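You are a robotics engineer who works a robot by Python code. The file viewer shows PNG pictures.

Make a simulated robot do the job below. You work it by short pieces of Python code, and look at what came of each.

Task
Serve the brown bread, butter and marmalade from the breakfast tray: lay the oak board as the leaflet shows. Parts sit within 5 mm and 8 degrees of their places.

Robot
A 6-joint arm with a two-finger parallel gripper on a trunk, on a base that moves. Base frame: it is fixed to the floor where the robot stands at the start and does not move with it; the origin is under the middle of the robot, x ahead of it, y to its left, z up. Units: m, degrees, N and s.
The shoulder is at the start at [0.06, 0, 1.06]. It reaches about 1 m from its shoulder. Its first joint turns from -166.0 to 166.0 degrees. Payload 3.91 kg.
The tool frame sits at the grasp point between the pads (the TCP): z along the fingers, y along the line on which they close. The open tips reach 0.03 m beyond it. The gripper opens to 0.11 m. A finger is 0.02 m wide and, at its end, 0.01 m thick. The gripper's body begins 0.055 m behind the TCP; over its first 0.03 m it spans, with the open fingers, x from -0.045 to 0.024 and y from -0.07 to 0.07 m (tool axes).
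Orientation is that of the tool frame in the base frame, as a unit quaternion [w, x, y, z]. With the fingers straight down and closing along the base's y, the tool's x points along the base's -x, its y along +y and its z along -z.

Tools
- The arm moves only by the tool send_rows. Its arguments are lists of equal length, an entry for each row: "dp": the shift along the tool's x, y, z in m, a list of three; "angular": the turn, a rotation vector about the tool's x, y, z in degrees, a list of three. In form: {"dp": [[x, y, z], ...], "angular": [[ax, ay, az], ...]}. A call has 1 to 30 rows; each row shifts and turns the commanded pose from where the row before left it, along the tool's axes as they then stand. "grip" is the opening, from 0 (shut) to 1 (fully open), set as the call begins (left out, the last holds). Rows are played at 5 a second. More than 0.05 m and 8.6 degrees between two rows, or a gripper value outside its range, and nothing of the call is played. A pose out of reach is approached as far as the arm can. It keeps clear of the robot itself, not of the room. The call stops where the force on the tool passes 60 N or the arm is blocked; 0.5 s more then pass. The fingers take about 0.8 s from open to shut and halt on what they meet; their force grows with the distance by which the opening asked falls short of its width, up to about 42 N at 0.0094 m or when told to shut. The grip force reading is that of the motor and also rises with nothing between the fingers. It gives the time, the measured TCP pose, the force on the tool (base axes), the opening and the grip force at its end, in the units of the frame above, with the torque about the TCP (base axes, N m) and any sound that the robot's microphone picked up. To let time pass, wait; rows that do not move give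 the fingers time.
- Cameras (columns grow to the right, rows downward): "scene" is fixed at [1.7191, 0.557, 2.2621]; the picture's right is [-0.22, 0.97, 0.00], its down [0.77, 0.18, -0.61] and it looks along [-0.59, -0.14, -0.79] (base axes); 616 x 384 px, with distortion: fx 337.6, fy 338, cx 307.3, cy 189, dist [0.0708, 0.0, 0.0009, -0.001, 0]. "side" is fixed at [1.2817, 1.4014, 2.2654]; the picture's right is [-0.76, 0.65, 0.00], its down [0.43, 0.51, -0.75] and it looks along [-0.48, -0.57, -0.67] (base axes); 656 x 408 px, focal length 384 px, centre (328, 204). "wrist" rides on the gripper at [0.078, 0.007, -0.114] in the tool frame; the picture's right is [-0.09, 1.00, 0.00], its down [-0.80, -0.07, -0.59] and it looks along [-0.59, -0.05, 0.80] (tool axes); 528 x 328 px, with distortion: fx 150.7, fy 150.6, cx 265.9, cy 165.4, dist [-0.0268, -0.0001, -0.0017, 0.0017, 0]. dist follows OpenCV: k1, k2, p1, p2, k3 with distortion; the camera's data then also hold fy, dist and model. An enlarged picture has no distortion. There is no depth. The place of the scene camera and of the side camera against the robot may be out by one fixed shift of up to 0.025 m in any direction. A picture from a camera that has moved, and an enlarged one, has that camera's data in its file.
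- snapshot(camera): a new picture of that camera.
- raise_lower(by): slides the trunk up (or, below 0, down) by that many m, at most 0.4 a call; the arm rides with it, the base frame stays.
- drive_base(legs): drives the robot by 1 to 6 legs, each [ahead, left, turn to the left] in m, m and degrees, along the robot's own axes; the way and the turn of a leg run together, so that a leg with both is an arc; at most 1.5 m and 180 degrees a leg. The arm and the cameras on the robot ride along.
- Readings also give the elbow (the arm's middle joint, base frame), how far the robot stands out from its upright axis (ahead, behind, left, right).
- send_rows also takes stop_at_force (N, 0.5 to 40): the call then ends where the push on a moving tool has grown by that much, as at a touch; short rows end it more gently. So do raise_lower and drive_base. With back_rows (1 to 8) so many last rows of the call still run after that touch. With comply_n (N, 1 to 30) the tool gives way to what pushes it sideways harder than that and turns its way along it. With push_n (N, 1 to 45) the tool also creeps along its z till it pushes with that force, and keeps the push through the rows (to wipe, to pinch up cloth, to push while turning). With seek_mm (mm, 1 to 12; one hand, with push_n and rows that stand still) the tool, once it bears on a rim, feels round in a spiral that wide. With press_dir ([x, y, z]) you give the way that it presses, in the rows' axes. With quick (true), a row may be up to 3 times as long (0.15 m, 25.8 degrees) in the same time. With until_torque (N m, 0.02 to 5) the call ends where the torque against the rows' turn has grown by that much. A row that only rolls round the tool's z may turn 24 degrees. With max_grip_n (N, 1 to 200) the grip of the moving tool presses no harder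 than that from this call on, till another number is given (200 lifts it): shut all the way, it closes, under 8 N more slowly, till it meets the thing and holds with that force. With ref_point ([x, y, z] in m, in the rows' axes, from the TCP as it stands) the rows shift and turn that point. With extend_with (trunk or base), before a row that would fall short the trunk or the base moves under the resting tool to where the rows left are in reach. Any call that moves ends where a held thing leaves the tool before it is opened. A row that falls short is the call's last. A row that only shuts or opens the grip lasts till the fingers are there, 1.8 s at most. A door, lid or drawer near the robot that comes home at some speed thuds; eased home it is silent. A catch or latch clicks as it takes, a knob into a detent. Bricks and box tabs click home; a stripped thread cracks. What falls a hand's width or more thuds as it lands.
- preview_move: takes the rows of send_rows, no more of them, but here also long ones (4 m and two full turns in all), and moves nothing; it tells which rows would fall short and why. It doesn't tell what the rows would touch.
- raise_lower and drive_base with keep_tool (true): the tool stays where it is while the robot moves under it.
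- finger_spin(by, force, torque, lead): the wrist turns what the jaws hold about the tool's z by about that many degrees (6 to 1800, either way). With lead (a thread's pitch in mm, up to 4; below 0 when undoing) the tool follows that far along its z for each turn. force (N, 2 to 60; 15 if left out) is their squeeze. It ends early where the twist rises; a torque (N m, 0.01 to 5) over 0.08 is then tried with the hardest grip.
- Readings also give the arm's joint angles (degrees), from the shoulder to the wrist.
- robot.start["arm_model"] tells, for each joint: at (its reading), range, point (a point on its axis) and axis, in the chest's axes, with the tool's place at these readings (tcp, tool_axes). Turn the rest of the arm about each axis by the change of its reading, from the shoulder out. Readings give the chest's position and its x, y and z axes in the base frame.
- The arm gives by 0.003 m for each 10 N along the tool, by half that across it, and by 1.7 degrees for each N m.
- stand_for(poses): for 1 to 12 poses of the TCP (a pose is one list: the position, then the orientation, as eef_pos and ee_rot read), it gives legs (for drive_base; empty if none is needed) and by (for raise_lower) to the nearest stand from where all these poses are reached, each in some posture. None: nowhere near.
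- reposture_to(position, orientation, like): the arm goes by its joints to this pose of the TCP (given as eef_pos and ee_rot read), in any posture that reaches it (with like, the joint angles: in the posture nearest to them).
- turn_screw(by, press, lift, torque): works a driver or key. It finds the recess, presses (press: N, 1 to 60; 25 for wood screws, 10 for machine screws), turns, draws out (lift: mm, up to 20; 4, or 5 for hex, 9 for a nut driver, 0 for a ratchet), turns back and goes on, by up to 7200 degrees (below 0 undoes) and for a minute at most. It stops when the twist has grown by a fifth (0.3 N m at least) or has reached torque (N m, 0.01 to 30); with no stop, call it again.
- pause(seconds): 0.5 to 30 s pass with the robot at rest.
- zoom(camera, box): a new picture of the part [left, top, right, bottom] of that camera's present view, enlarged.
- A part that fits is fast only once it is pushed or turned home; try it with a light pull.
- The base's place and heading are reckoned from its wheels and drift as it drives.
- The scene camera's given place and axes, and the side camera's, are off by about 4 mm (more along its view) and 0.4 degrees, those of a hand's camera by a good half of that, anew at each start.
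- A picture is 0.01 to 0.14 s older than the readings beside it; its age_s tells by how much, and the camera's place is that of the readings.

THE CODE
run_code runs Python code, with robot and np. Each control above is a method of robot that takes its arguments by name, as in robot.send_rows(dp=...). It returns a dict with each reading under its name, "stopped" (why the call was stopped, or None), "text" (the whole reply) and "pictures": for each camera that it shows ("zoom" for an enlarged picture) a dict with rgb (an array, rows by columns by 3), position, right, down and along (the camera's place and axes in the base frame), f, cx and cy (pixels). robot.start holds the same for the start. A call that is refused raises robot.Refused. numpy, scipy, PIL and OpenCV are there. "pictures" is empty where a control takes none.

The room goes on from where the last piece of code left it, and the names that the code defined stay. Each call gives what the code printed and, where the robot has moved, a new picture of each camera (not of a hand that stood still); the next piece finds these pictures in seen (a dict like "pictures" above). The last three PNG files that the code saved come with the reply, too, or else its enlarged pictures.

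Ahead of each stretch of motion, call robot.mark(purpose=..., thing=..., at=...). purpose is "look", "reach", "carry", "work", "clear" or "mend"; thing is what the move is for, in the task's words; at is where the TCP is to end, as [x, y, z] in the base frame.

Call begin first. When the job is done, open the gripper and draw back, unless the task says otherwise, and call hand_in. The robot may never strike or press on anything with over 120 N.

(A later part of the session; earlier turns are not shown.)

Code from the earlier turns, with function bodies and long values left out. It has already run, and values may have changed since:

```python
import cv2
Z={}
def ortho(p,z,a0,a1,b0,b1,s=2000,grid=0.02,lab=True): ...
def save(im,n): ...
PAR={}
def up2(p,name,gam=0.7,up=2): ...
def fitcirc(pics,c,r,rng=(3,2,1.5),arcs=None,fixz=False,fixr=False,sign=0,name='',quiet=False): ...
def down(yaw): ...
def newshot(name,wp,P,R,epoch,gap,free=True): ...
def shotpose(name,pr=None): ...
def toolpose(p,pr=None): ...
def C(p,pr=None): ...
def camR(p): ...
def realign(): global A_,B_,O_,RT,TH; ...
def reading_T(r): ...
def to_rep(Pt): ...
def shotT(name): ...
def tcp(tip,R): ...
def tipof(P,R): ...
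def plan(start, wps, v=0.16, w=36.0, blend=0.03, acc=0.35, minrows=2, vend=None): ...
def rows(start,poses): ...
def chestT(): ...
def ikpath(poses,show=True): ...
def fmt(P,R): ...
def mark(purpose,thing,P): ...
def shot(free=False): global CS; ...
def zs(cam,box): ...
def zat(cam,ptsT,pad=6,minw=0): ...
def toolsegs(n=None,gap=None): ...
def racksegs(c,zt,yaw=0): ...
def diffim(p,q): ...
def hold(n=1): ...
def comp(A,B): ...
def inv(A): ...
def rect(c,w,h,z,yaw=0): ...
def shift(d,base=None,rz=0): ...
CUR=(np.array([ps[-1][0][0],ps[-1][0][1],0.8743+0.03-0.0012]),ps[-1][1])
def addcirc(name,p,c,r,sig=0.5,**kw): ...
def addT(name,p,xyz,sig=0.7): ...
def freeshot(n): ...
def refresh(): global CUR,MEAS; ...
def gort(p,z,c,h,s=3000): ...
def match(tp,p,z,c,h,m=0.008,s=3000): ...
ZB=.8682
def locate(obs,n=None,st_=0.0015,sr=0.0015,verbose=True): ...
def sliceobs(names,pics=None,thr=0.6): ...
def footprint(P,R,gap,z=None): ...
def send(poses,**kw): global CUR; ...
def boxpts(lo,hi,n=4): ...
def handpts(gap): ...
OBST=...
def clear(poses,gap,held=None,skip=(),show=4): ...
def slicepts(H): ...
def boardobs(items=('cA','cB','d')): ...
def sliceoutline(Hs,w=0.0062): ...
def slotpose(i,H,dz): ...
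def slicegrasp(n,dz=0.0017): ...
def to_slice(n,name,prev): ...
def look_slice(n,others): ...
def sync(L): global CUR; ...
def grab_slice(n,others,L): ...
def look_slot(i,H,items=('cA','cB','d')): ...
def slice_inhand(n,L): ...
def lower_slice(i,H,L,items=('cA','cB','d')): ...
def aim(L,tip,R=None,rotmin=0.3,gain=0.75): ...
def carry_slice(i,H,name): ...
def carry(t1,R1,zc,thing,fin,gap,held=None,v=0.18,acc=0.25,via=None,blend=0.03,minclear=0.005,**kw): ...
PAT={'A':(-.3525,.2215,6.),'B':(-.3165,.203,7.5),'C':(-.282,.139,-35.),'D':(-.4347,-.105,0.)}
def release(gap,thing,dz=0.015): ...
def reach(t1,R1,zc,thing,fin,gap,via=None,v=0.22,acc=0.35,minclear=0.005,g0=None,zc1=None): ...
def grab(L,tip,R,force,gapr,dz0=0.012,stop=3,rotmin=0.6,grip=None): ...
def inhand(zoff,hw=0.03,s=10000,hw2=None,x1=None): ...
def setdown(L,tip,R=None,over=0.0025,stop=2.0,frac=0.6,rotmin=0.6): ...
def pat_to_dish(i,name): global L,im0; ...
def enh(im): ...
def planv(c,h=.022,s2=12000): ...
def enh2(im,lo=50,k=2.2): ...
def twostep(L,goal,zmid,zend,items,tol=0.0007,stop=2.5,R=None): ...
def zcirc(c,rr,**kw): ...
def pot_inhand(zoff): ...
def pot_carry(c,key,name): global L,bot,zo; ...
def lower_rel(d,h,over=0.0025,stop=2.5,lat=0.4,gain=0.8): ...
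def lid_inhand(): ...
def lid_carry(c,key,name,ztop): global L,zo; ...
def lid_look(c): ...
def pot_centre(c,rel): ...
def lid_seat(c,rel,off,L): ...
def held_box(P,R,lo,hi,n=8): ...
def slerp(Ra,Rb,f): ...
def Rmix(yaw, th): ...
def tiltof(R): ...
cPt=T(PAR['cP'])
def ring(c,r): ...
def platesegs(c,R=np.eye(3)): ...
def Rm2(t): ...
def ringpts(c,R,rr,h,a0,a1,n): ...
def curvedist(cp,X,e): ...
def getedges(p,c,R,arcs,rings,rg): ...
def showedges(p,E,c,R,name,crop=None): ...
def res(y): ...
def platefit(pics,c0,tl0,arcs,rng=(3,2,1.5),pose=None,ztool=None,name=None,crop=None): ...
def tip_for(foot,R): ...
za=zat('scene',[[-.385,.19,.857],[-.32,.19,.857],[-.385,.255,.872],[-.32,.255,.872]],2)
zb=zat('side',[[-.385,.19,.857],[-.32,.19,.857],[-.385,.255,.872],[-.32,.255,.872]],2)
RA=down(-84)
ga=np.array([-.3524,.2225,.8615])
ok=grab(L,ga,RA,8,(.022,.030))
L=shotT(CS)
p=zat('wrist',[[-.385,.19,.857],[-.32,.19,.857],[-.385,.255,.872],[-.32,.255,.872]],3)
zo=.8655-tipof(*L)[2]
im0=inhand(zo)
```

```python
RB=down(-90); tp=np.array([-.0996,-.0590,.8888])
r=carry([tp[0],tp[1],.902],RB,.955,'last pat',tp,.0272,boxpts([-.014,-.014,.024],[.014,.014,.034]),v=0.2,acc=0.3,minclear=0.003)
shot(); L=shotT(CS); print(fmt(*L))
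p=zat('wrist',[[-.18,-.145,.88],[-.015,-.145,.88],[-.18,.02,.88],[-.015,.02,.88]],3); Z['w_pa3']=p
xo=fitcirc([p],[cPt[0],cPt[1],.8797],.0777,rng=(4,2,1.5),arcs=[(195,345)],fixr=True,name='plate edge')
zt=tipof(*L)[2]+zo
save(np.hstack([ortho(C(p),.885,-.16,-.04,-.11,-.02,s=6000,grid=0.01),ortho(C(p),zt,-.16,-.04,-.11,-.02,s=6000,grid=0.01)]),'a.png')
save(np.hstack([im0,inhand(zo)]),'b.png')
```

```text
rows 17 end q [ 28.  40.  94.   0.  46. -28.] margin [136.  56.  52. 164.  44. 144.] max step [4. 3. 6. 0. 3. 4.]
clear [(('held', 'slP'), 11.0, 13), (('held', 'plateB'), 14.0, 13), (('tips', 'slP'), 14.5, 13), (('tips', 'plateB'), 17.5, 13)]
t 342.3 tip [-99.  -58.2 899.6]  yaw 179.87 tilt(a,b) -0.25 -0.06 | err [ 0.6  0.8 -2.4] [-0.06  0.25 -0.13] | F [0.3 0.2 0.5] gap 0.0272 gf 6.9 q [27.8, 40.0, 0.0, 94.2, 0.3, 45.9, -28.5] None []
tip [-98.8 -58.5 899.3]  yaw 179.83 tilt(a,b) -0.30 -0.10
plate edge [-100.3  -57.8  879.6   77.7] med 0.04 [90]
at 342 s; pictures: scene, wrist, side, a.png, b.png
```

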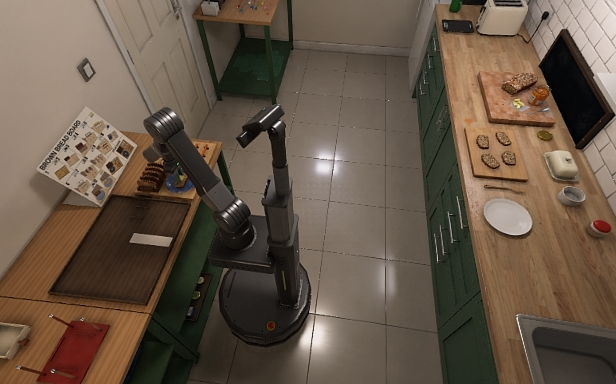

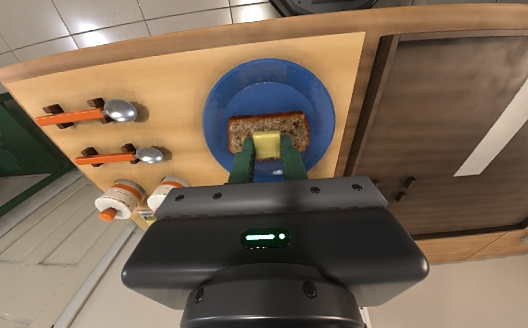

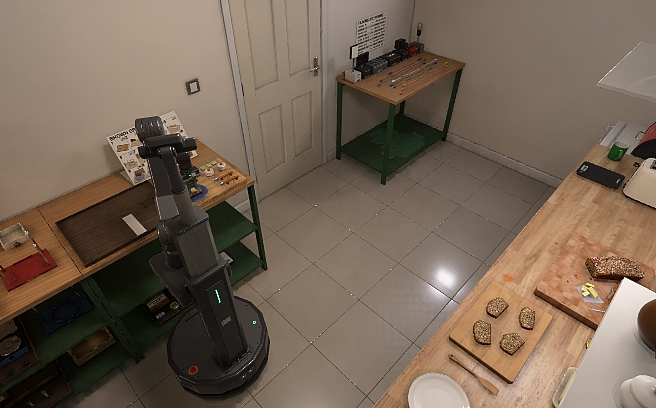

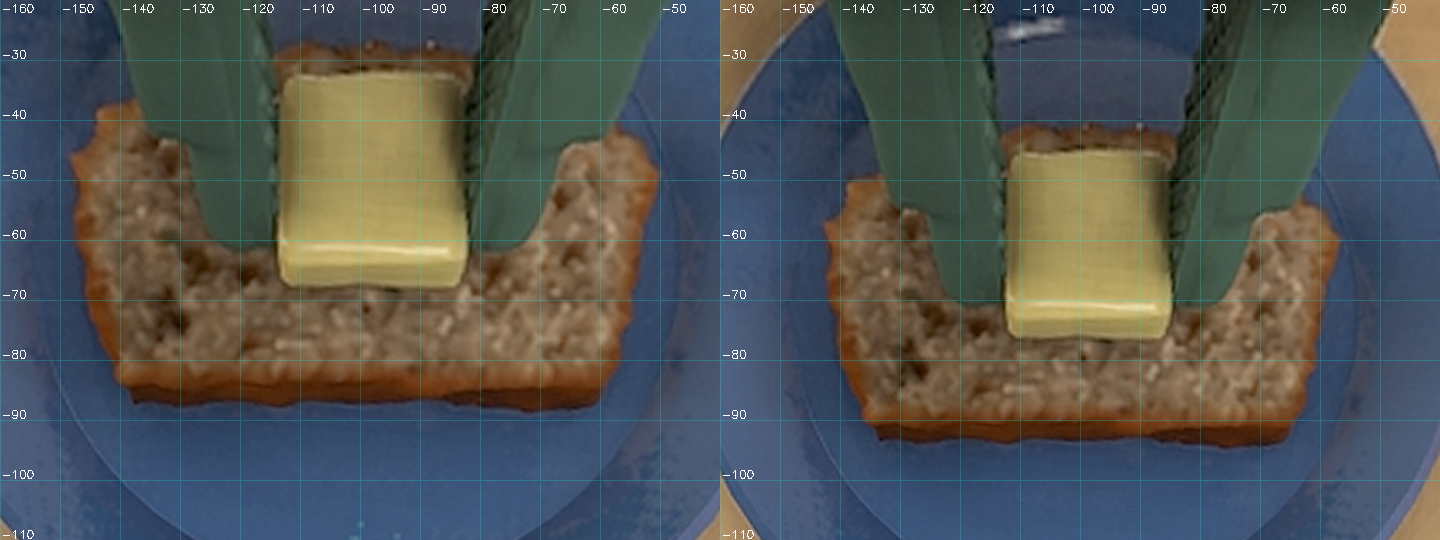

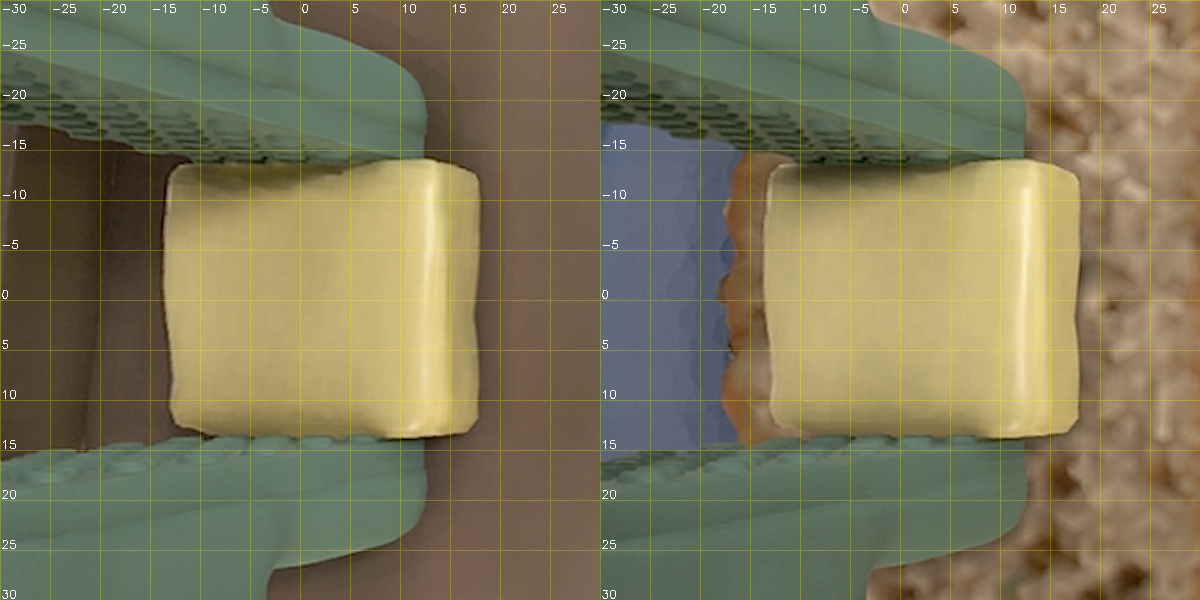

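```python
r=lower_rel([-.001,.0012],.011,over=.003,stop=1.8,lat=0.4)
shot(); L=shotT(CS); print(fmt(*L))
p=zat('wrist',[[-.18,-.145,.88],[-.015,-.145,.88],[-.18,.02,.88],[-.015,.02,.88]],3); Z['w_pa4']=p
xo=fitcirc([p],[cPt[0],cPt[1],.8797],.0777,rng=(4,2,1.5),arcs=[(205,335)],fixr=True,name='plate edge')
zt=tipof(*L)[2]+zo
save(np.hstack([ortho(C(p),.885,-.16,-.04,-.11,-.02,s=6000,grid=0.01),ortho(C(p),zt,-.16,-.04,-.11,-.02,s=6000,grid=0.01)]),'a.png')
save(np.hstack([im0,inhand(zo)]),'b.png')
```

```text
t 343.8 tip [-99.7 -59.3 888.6]  yaw 179.87 tilt(a,b) -0.25 -0.06 | err [ 0.7 -1.2  0.6] [-0.06  0.25 -0.13] | F [-0.2  0.5 -0.1] gap 0.027 gf 6.9 q [27.7, 40.9, 0.0, 94.7, 0.3, 44.5, -28.4] stopped in row 5: the force on the tool changed by as much as was asked; the commanded pose now lies on the row's line, as far along as the tool got ["stopped in row 5: the force on the tool changed by as much as was asked; the commanded pose now lies on the row's line, as far along as the tool got"]
tip [-100.   -59.   889.7]  yaw 179.90 tilt(a,b) -0.29 -0.08
plate edge [-99.4 -58.4 879.   77.7] med 0.04 [90]
at 344 s; pictures: scene, wrist, side, a.png, b.png
```

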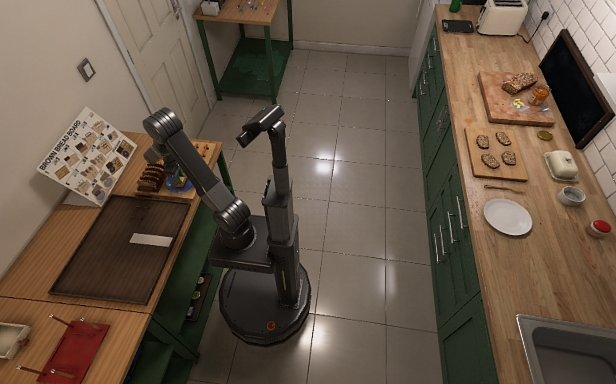

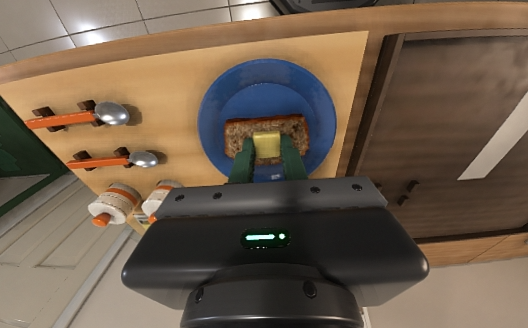

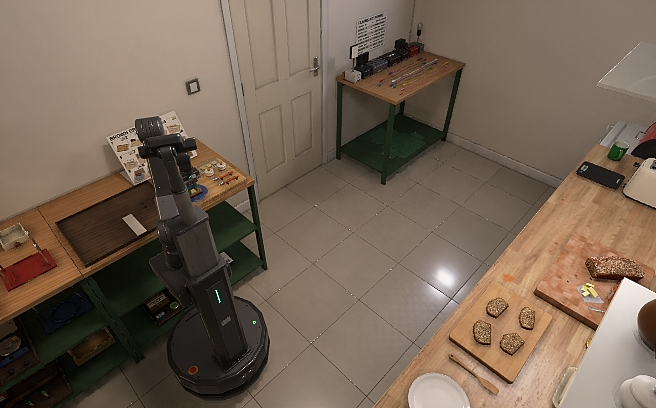

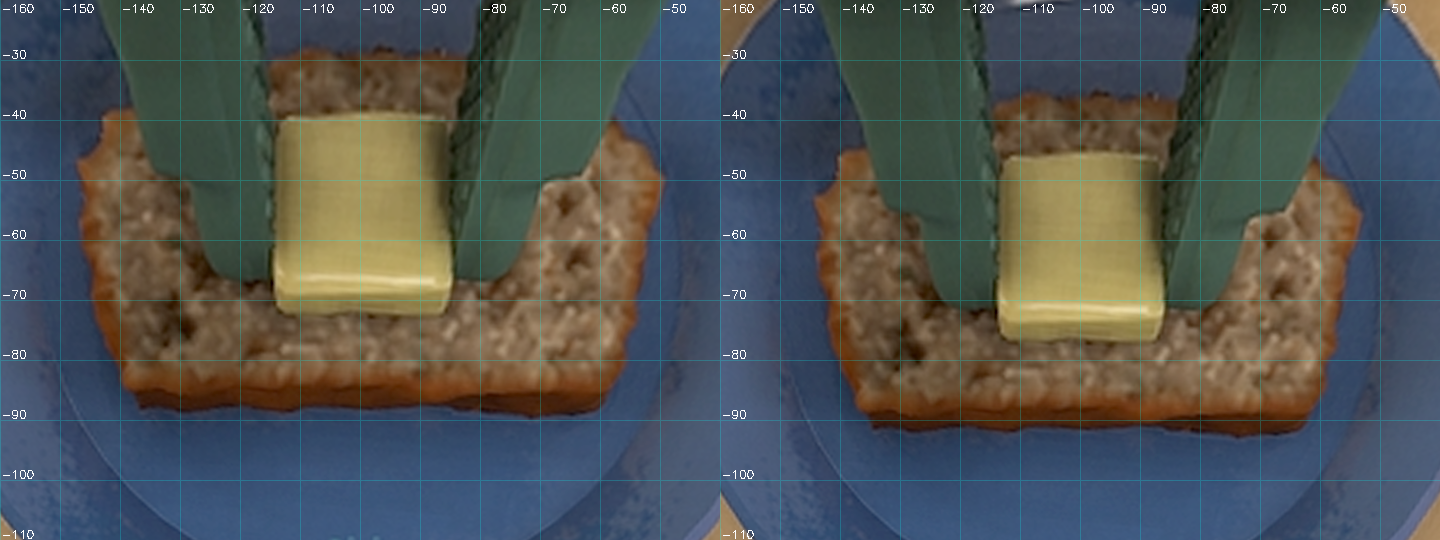

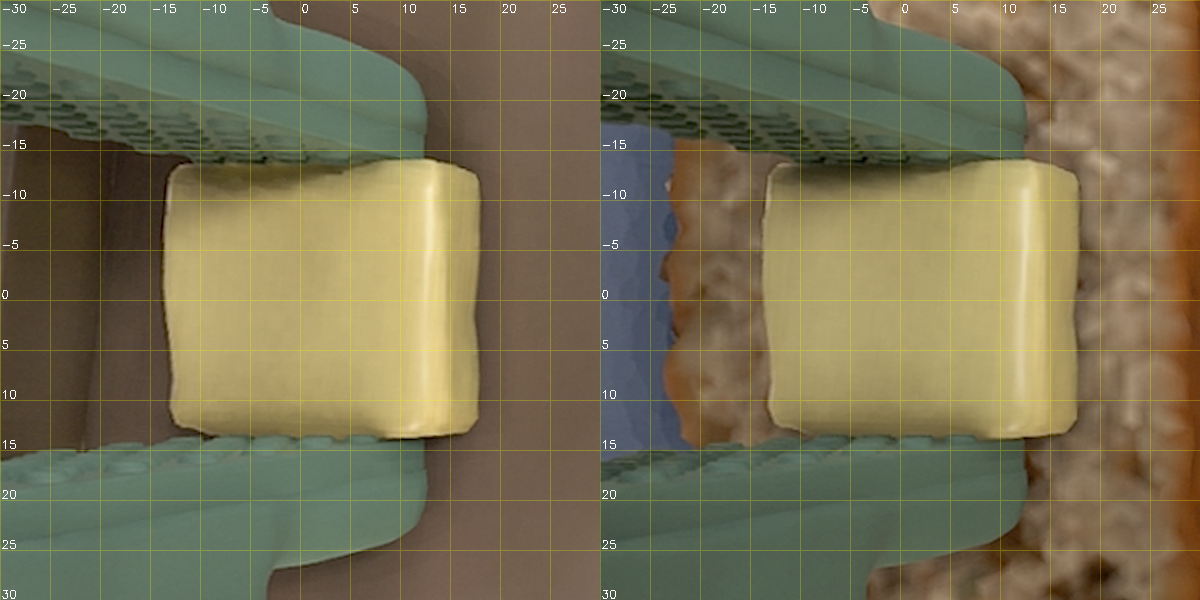

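```python
r=release(.038,'last pat',0.03)
shot(); L=shotT(CS); print(fmt(*L))
p=zat('wrist',[[-.18,-.145,.88],[-.015,-.145,.88],[-.18,.02,.88],[-.015,.02,.88]],3); Z['w_pa5']=p
xo=fitcirc([p],[cPt[0],cPt[1],.8797],.0777,rng=(4,2,1.5),arcs=[(185,355)],fixr=True,name='plate edge')
save(np.hstack([ortho(C(p),.885,-.16,-.04,-.11,-.02,s=6000,grid=0.01),ortho(C(p),.894,-.16,-.04,-.11,-.02,s=6000,grid=0.01)]),'a.png')
```

```text
t 345.4 tip [-99.7 -58.6 919.9]  yaw 179.87 tilt(a,b) -0.25 -0.06 | err [ 0.7 -0.5  0.1] [-0.06  0.25 -0.13] | F [-0.2  0.1 -1. ] gap 0.0378 gf 0.0 q [27.7, 37.7, 0.0, 93.7, 0.3, 48.9, -28.4] None []
tip [-99.4 -58.9 920.2]  yaw 179.90 tilt(a,b) -0.31 -0.14
plate edge [-99.3 -58.2 879.4  77.7] med 0.05 [90]
at 345 s; pictures: scene, wrist, side, a.png
```

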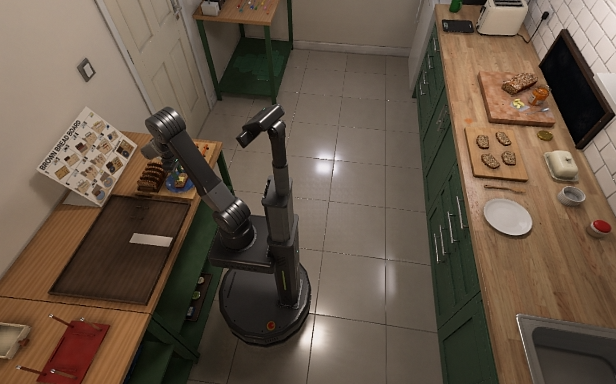

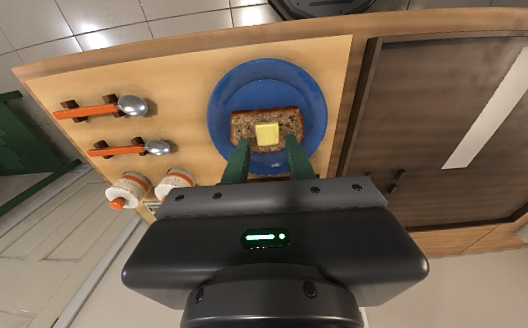

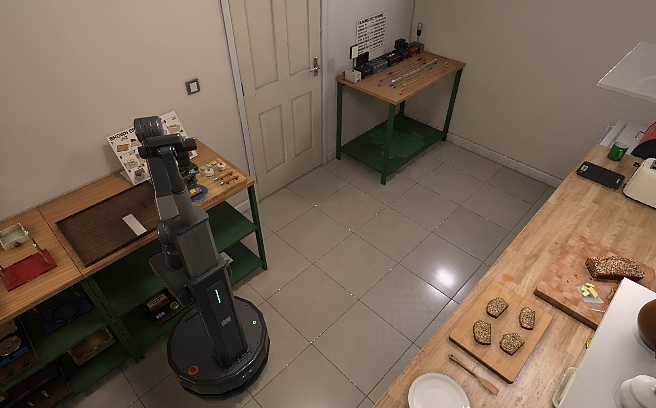

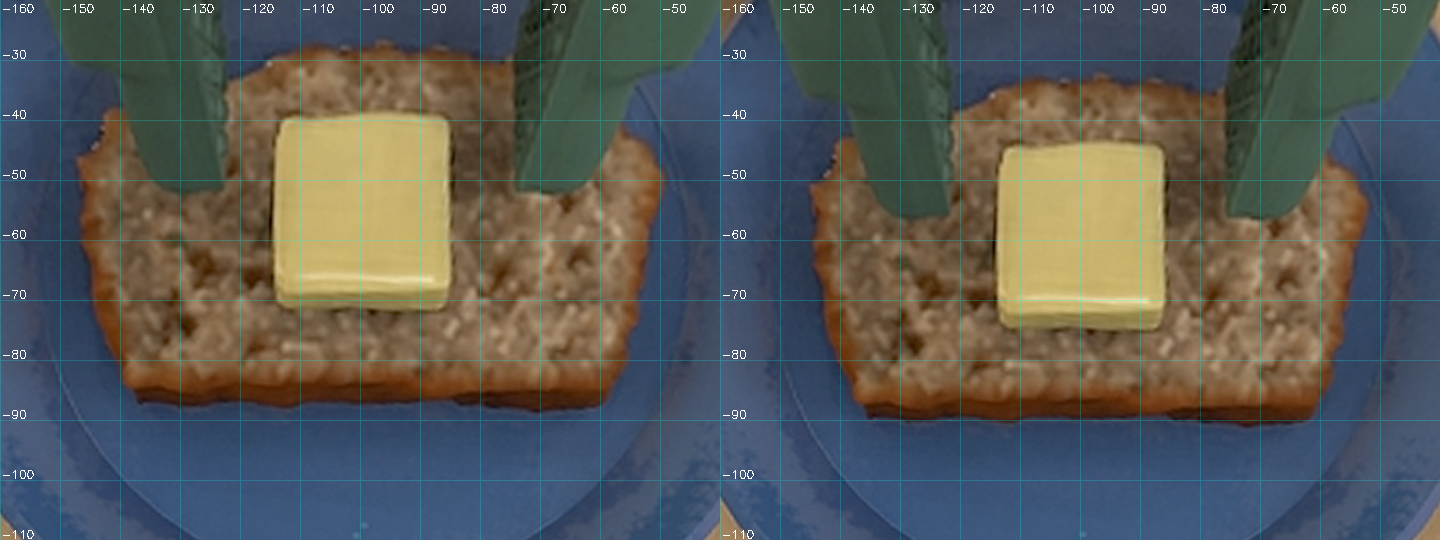

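```python
e=(tcp([-.115,-.065,1.10],RB),RB); ps=plan(CUR,[e],v=0.18,acc=0.3); ikpath(ps)
if clear(ps,.11)>.01:
    mark('clear','the laid board',e[0]); r=send(ps,grip=1.0,max_grip_n=200)
shot(); L=shotT(CS); print(fmt(*L))
p=zat('wrist',[[x,y,z_] for x in(-.2,.2) for y in(-.155,.155) for z_ in(.868,.93)],3); Z['w_fin']=p
up2(p,'a.png',.75,up=3)
z=zat('scene',[[x,y,z_] for x in(-.2,.2) for y in(-.155,.155) for z_ in(.868,.93)],2); Z['sc_fin']=z; up2(z,'b.png',.75)
z=zat('side',[[x,y,z_] for x in(-.2,.2) for y in(-.155,.155) for z_ in(.868,.93)],2); Z['si_fin']=z; up2(z,'c.png',.75)
```

```text
rows 9 end q [ 26.  22.  84.  -0.  75. -27.] margin [136.  80.  58. 164.  40. 144.] max step [0. 3. 2. 0. 5. 0.]
clear [(('tips', 'slP'), 37.4, 0), (('tips', 'plateB'), 40.0, 0), (('tips', 'board'), 55.8, 0), (('fing', 'slP'), 64.8, 0)]
t 347.6 tip [-114.2  -66.2 1100.6]  yaw 179.87 tilt(a,b) -0.06 0.25 | err [ 0.8 -1.2  0.6] [ 0.25  0.06 -0.13] | F [ 0.3 -0.8  0.1] gap 0.1099 gf 0.0 q [26.5, 21.4, 0.0, 83.9, 0.1, 74.4, -27.0] None []
tip [-113.7  -65.7 1100.1]  yaw 179.91 tilt(a,b) 0.01 0.26
at 348 s; pictures: scene, wrist, side, a.png, b.png, c.png
```

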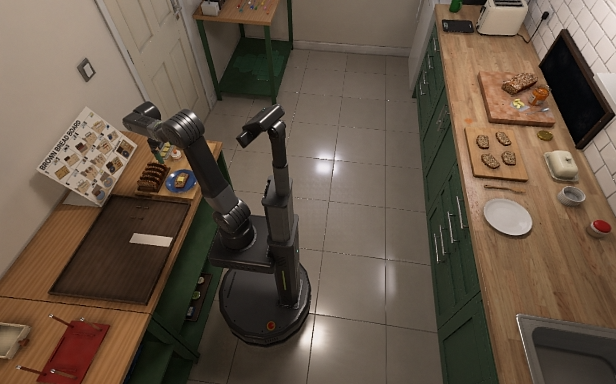

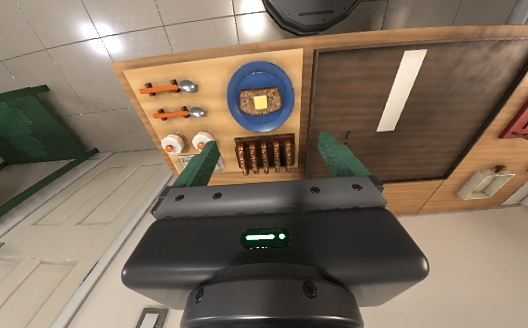

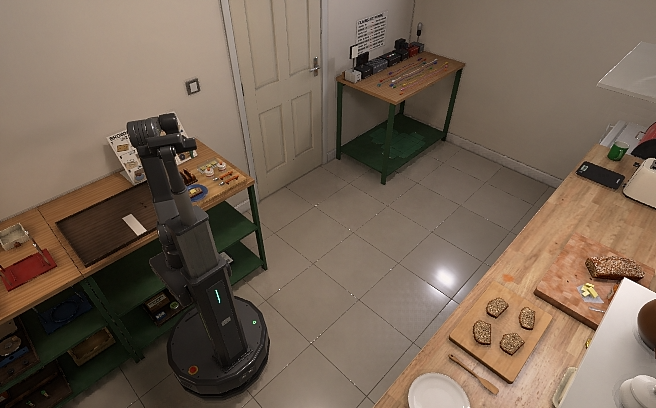

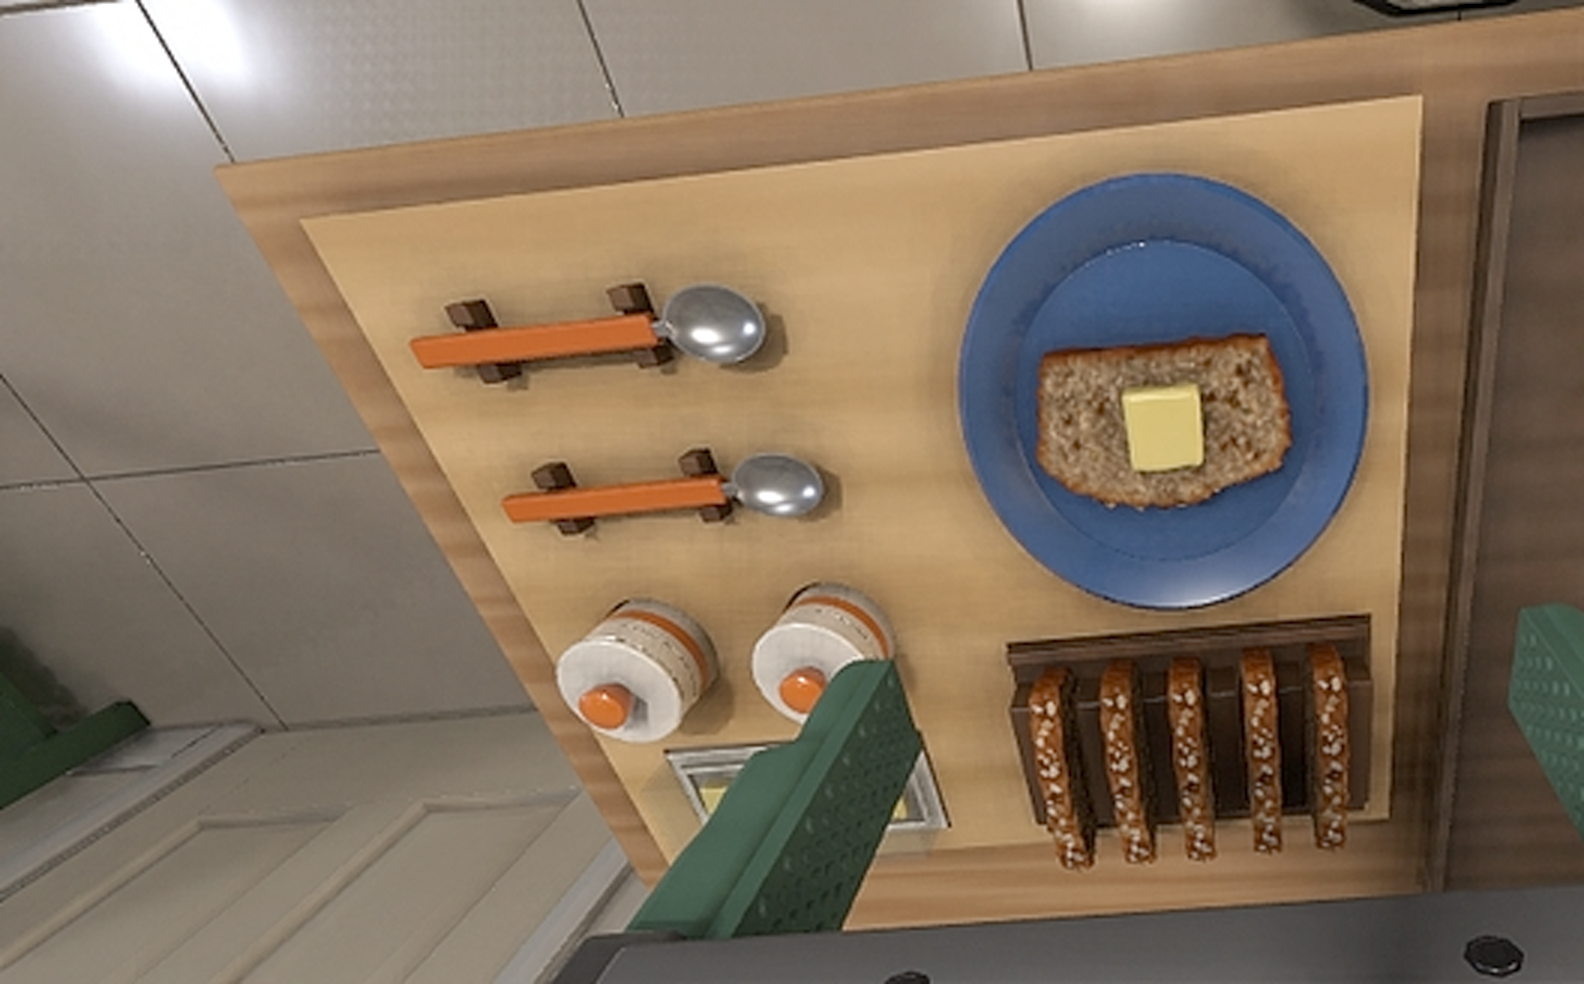

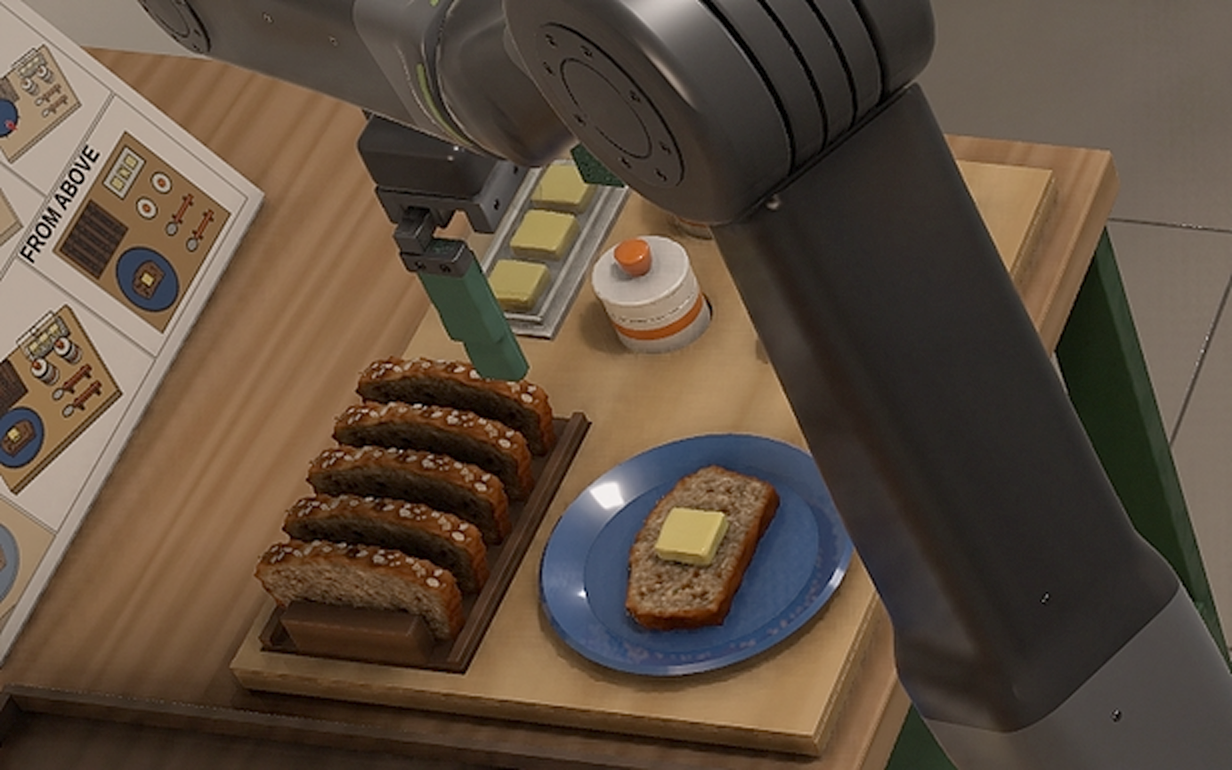

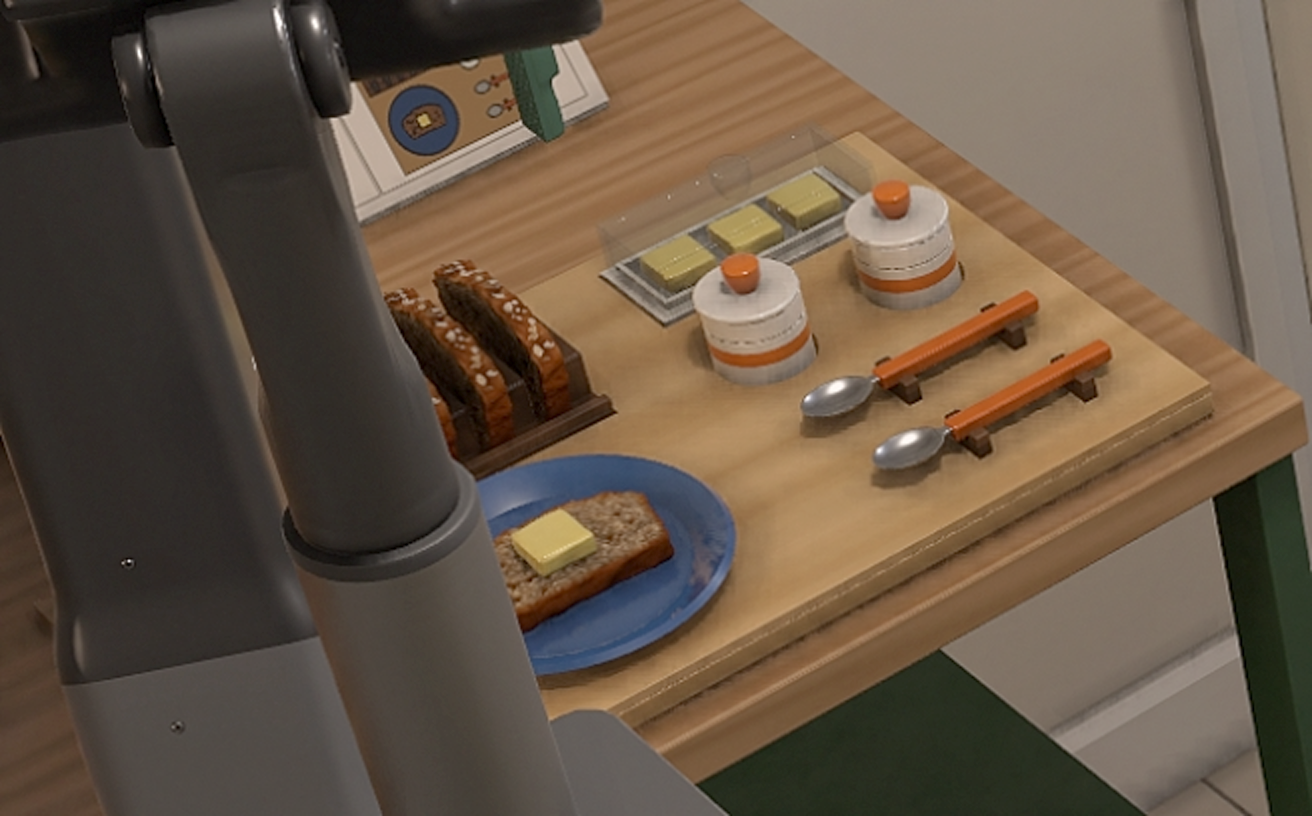

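```python
p=Z['w_fin']
obs=[(p,np.array(u)/3.,PAR[k],.5) for k,u in (('bFL',(1421.5,96)),('bFR',(301,220)),('bBL',(1389,819)))]
L=locate(obs,st_=.002,sr=.002)
s=3000
pl=Z['plan']['rgb']; src=np.float32([[570,556],[930,294],[50,217]])/2
# fourth corner (front right) from the two edges
def ln(a,b): return np.cross([*a,1],[*b,1])
x=np.cross(ln((50,217),(575,0)),ln((930,294),(683,0))); fr=x[:2]/x[2]/2
src=np.float32([src[0],src[1],fr,src[2]])
def px(a,b): return [(a+.21)*s,(.165-b)*s]
H=cv2.getPerspectiveTransform(src,np.float32([px(-.195,.15),px(-.195,-.15),px(.195,-.15),px(.195,.15)]))
planw=cv2.warpPerspective(pl,H,(int(.42*s),int(.33*s)),flags=cv2.INTER_CUBIC)
planw=np.ascontiguousarray((255*(planw/255.)**.6).astype(np.uint8))
ed=cv2.Canny(cv2.GaussianBlur(cv2.cvtColor(planw,cv2.COLOR_RGB2GRAY),(0,0),2),15,40)>0
def comp(p,regs):
    out=ortho(C(p),ZB,-.21,.21,-.165,.165,s=s,grid=0)
    for (a0,a1,b0,b1,z) in regs:
        o=ortho(C(p),z,-.21,.21,-.165,.165,s=s,grid=0); x0,y1=map(int,px(a0,b0)); x1,y0=map(int,px(a1,b1)); out[y0:y1,x0:x1]=o[y0:y1,x0:x1]
    h,w=min(out.shape[0],ed.shape[0]),min(out.shape[1],ed.shape[1]); out=out[:h,:w].copy(); out[ed[:h,:w]]=(0,255,255); return out
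regs=[(-.19,-.01,-.145,.025,.8797),(-.155,-.045,-.095,-.022,.8855),(-.12,-.08,-.08,-.04,.894),(.025,.18,-.13,-.03,.884),(.025,.175,-.008,.052,.908),(-.18,-.02,.045,.135,.924),(.04,.16,.08,.13,.878)]
save(comp(p,regs),'a.png'); save(comp(Z['si_fin'],regs),'b.png'); save(planw,'c.png')
```

```text
located tip [-114.4  -66.5 1100.6]  yaw 179.90 tilt(a,b) 0.00 0.24 moved [-0.7 -0.8  0.5] rms 0.3 sd [0.7 0.6 0.7 1.9 1.7 1.1] 3
at 348 s; pictures: a.png, b.png, c.png
```

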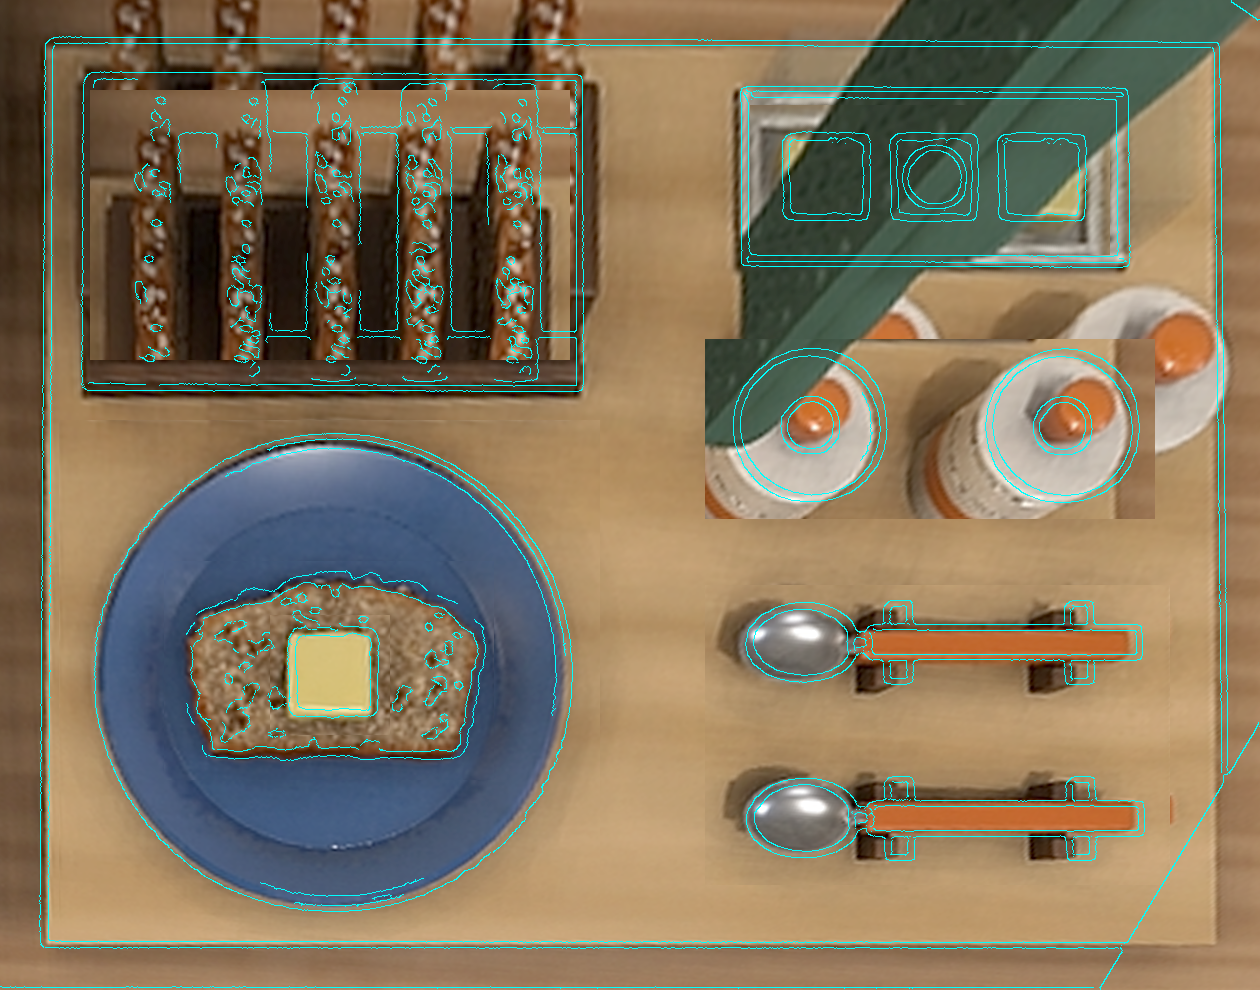

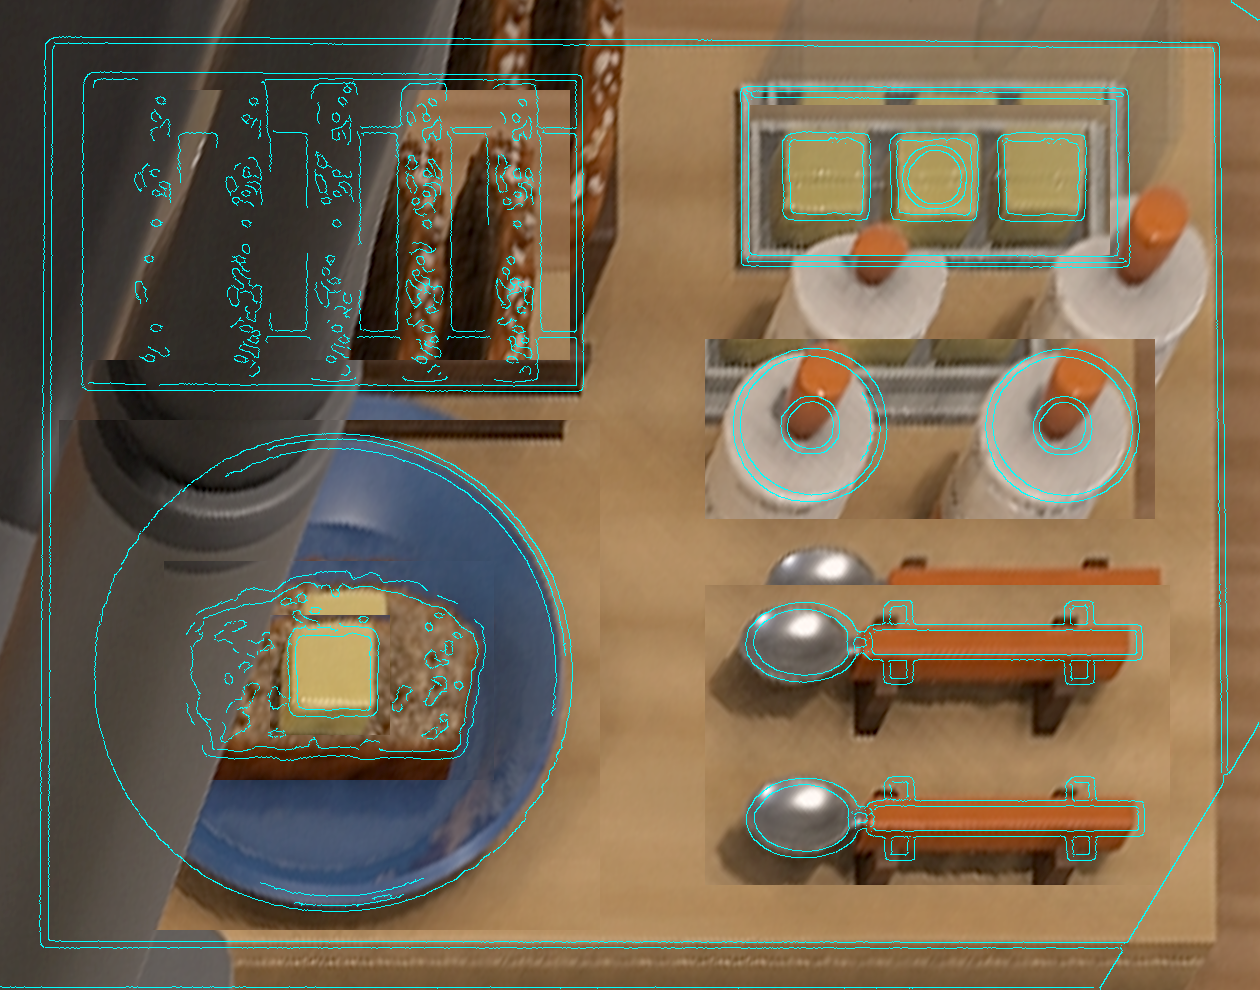

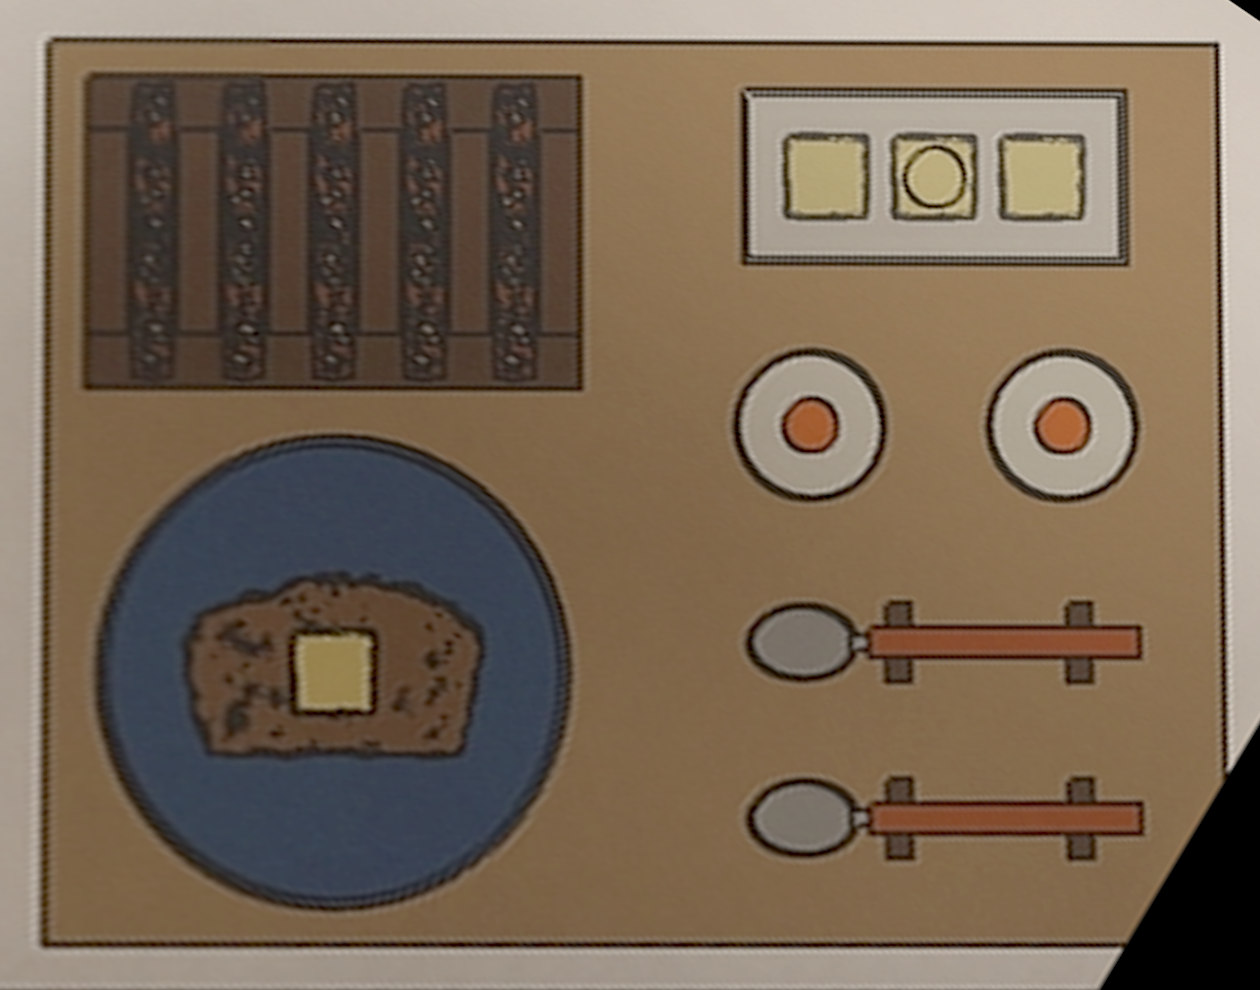

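Request:
hand_in()

```text
Handed in.
```

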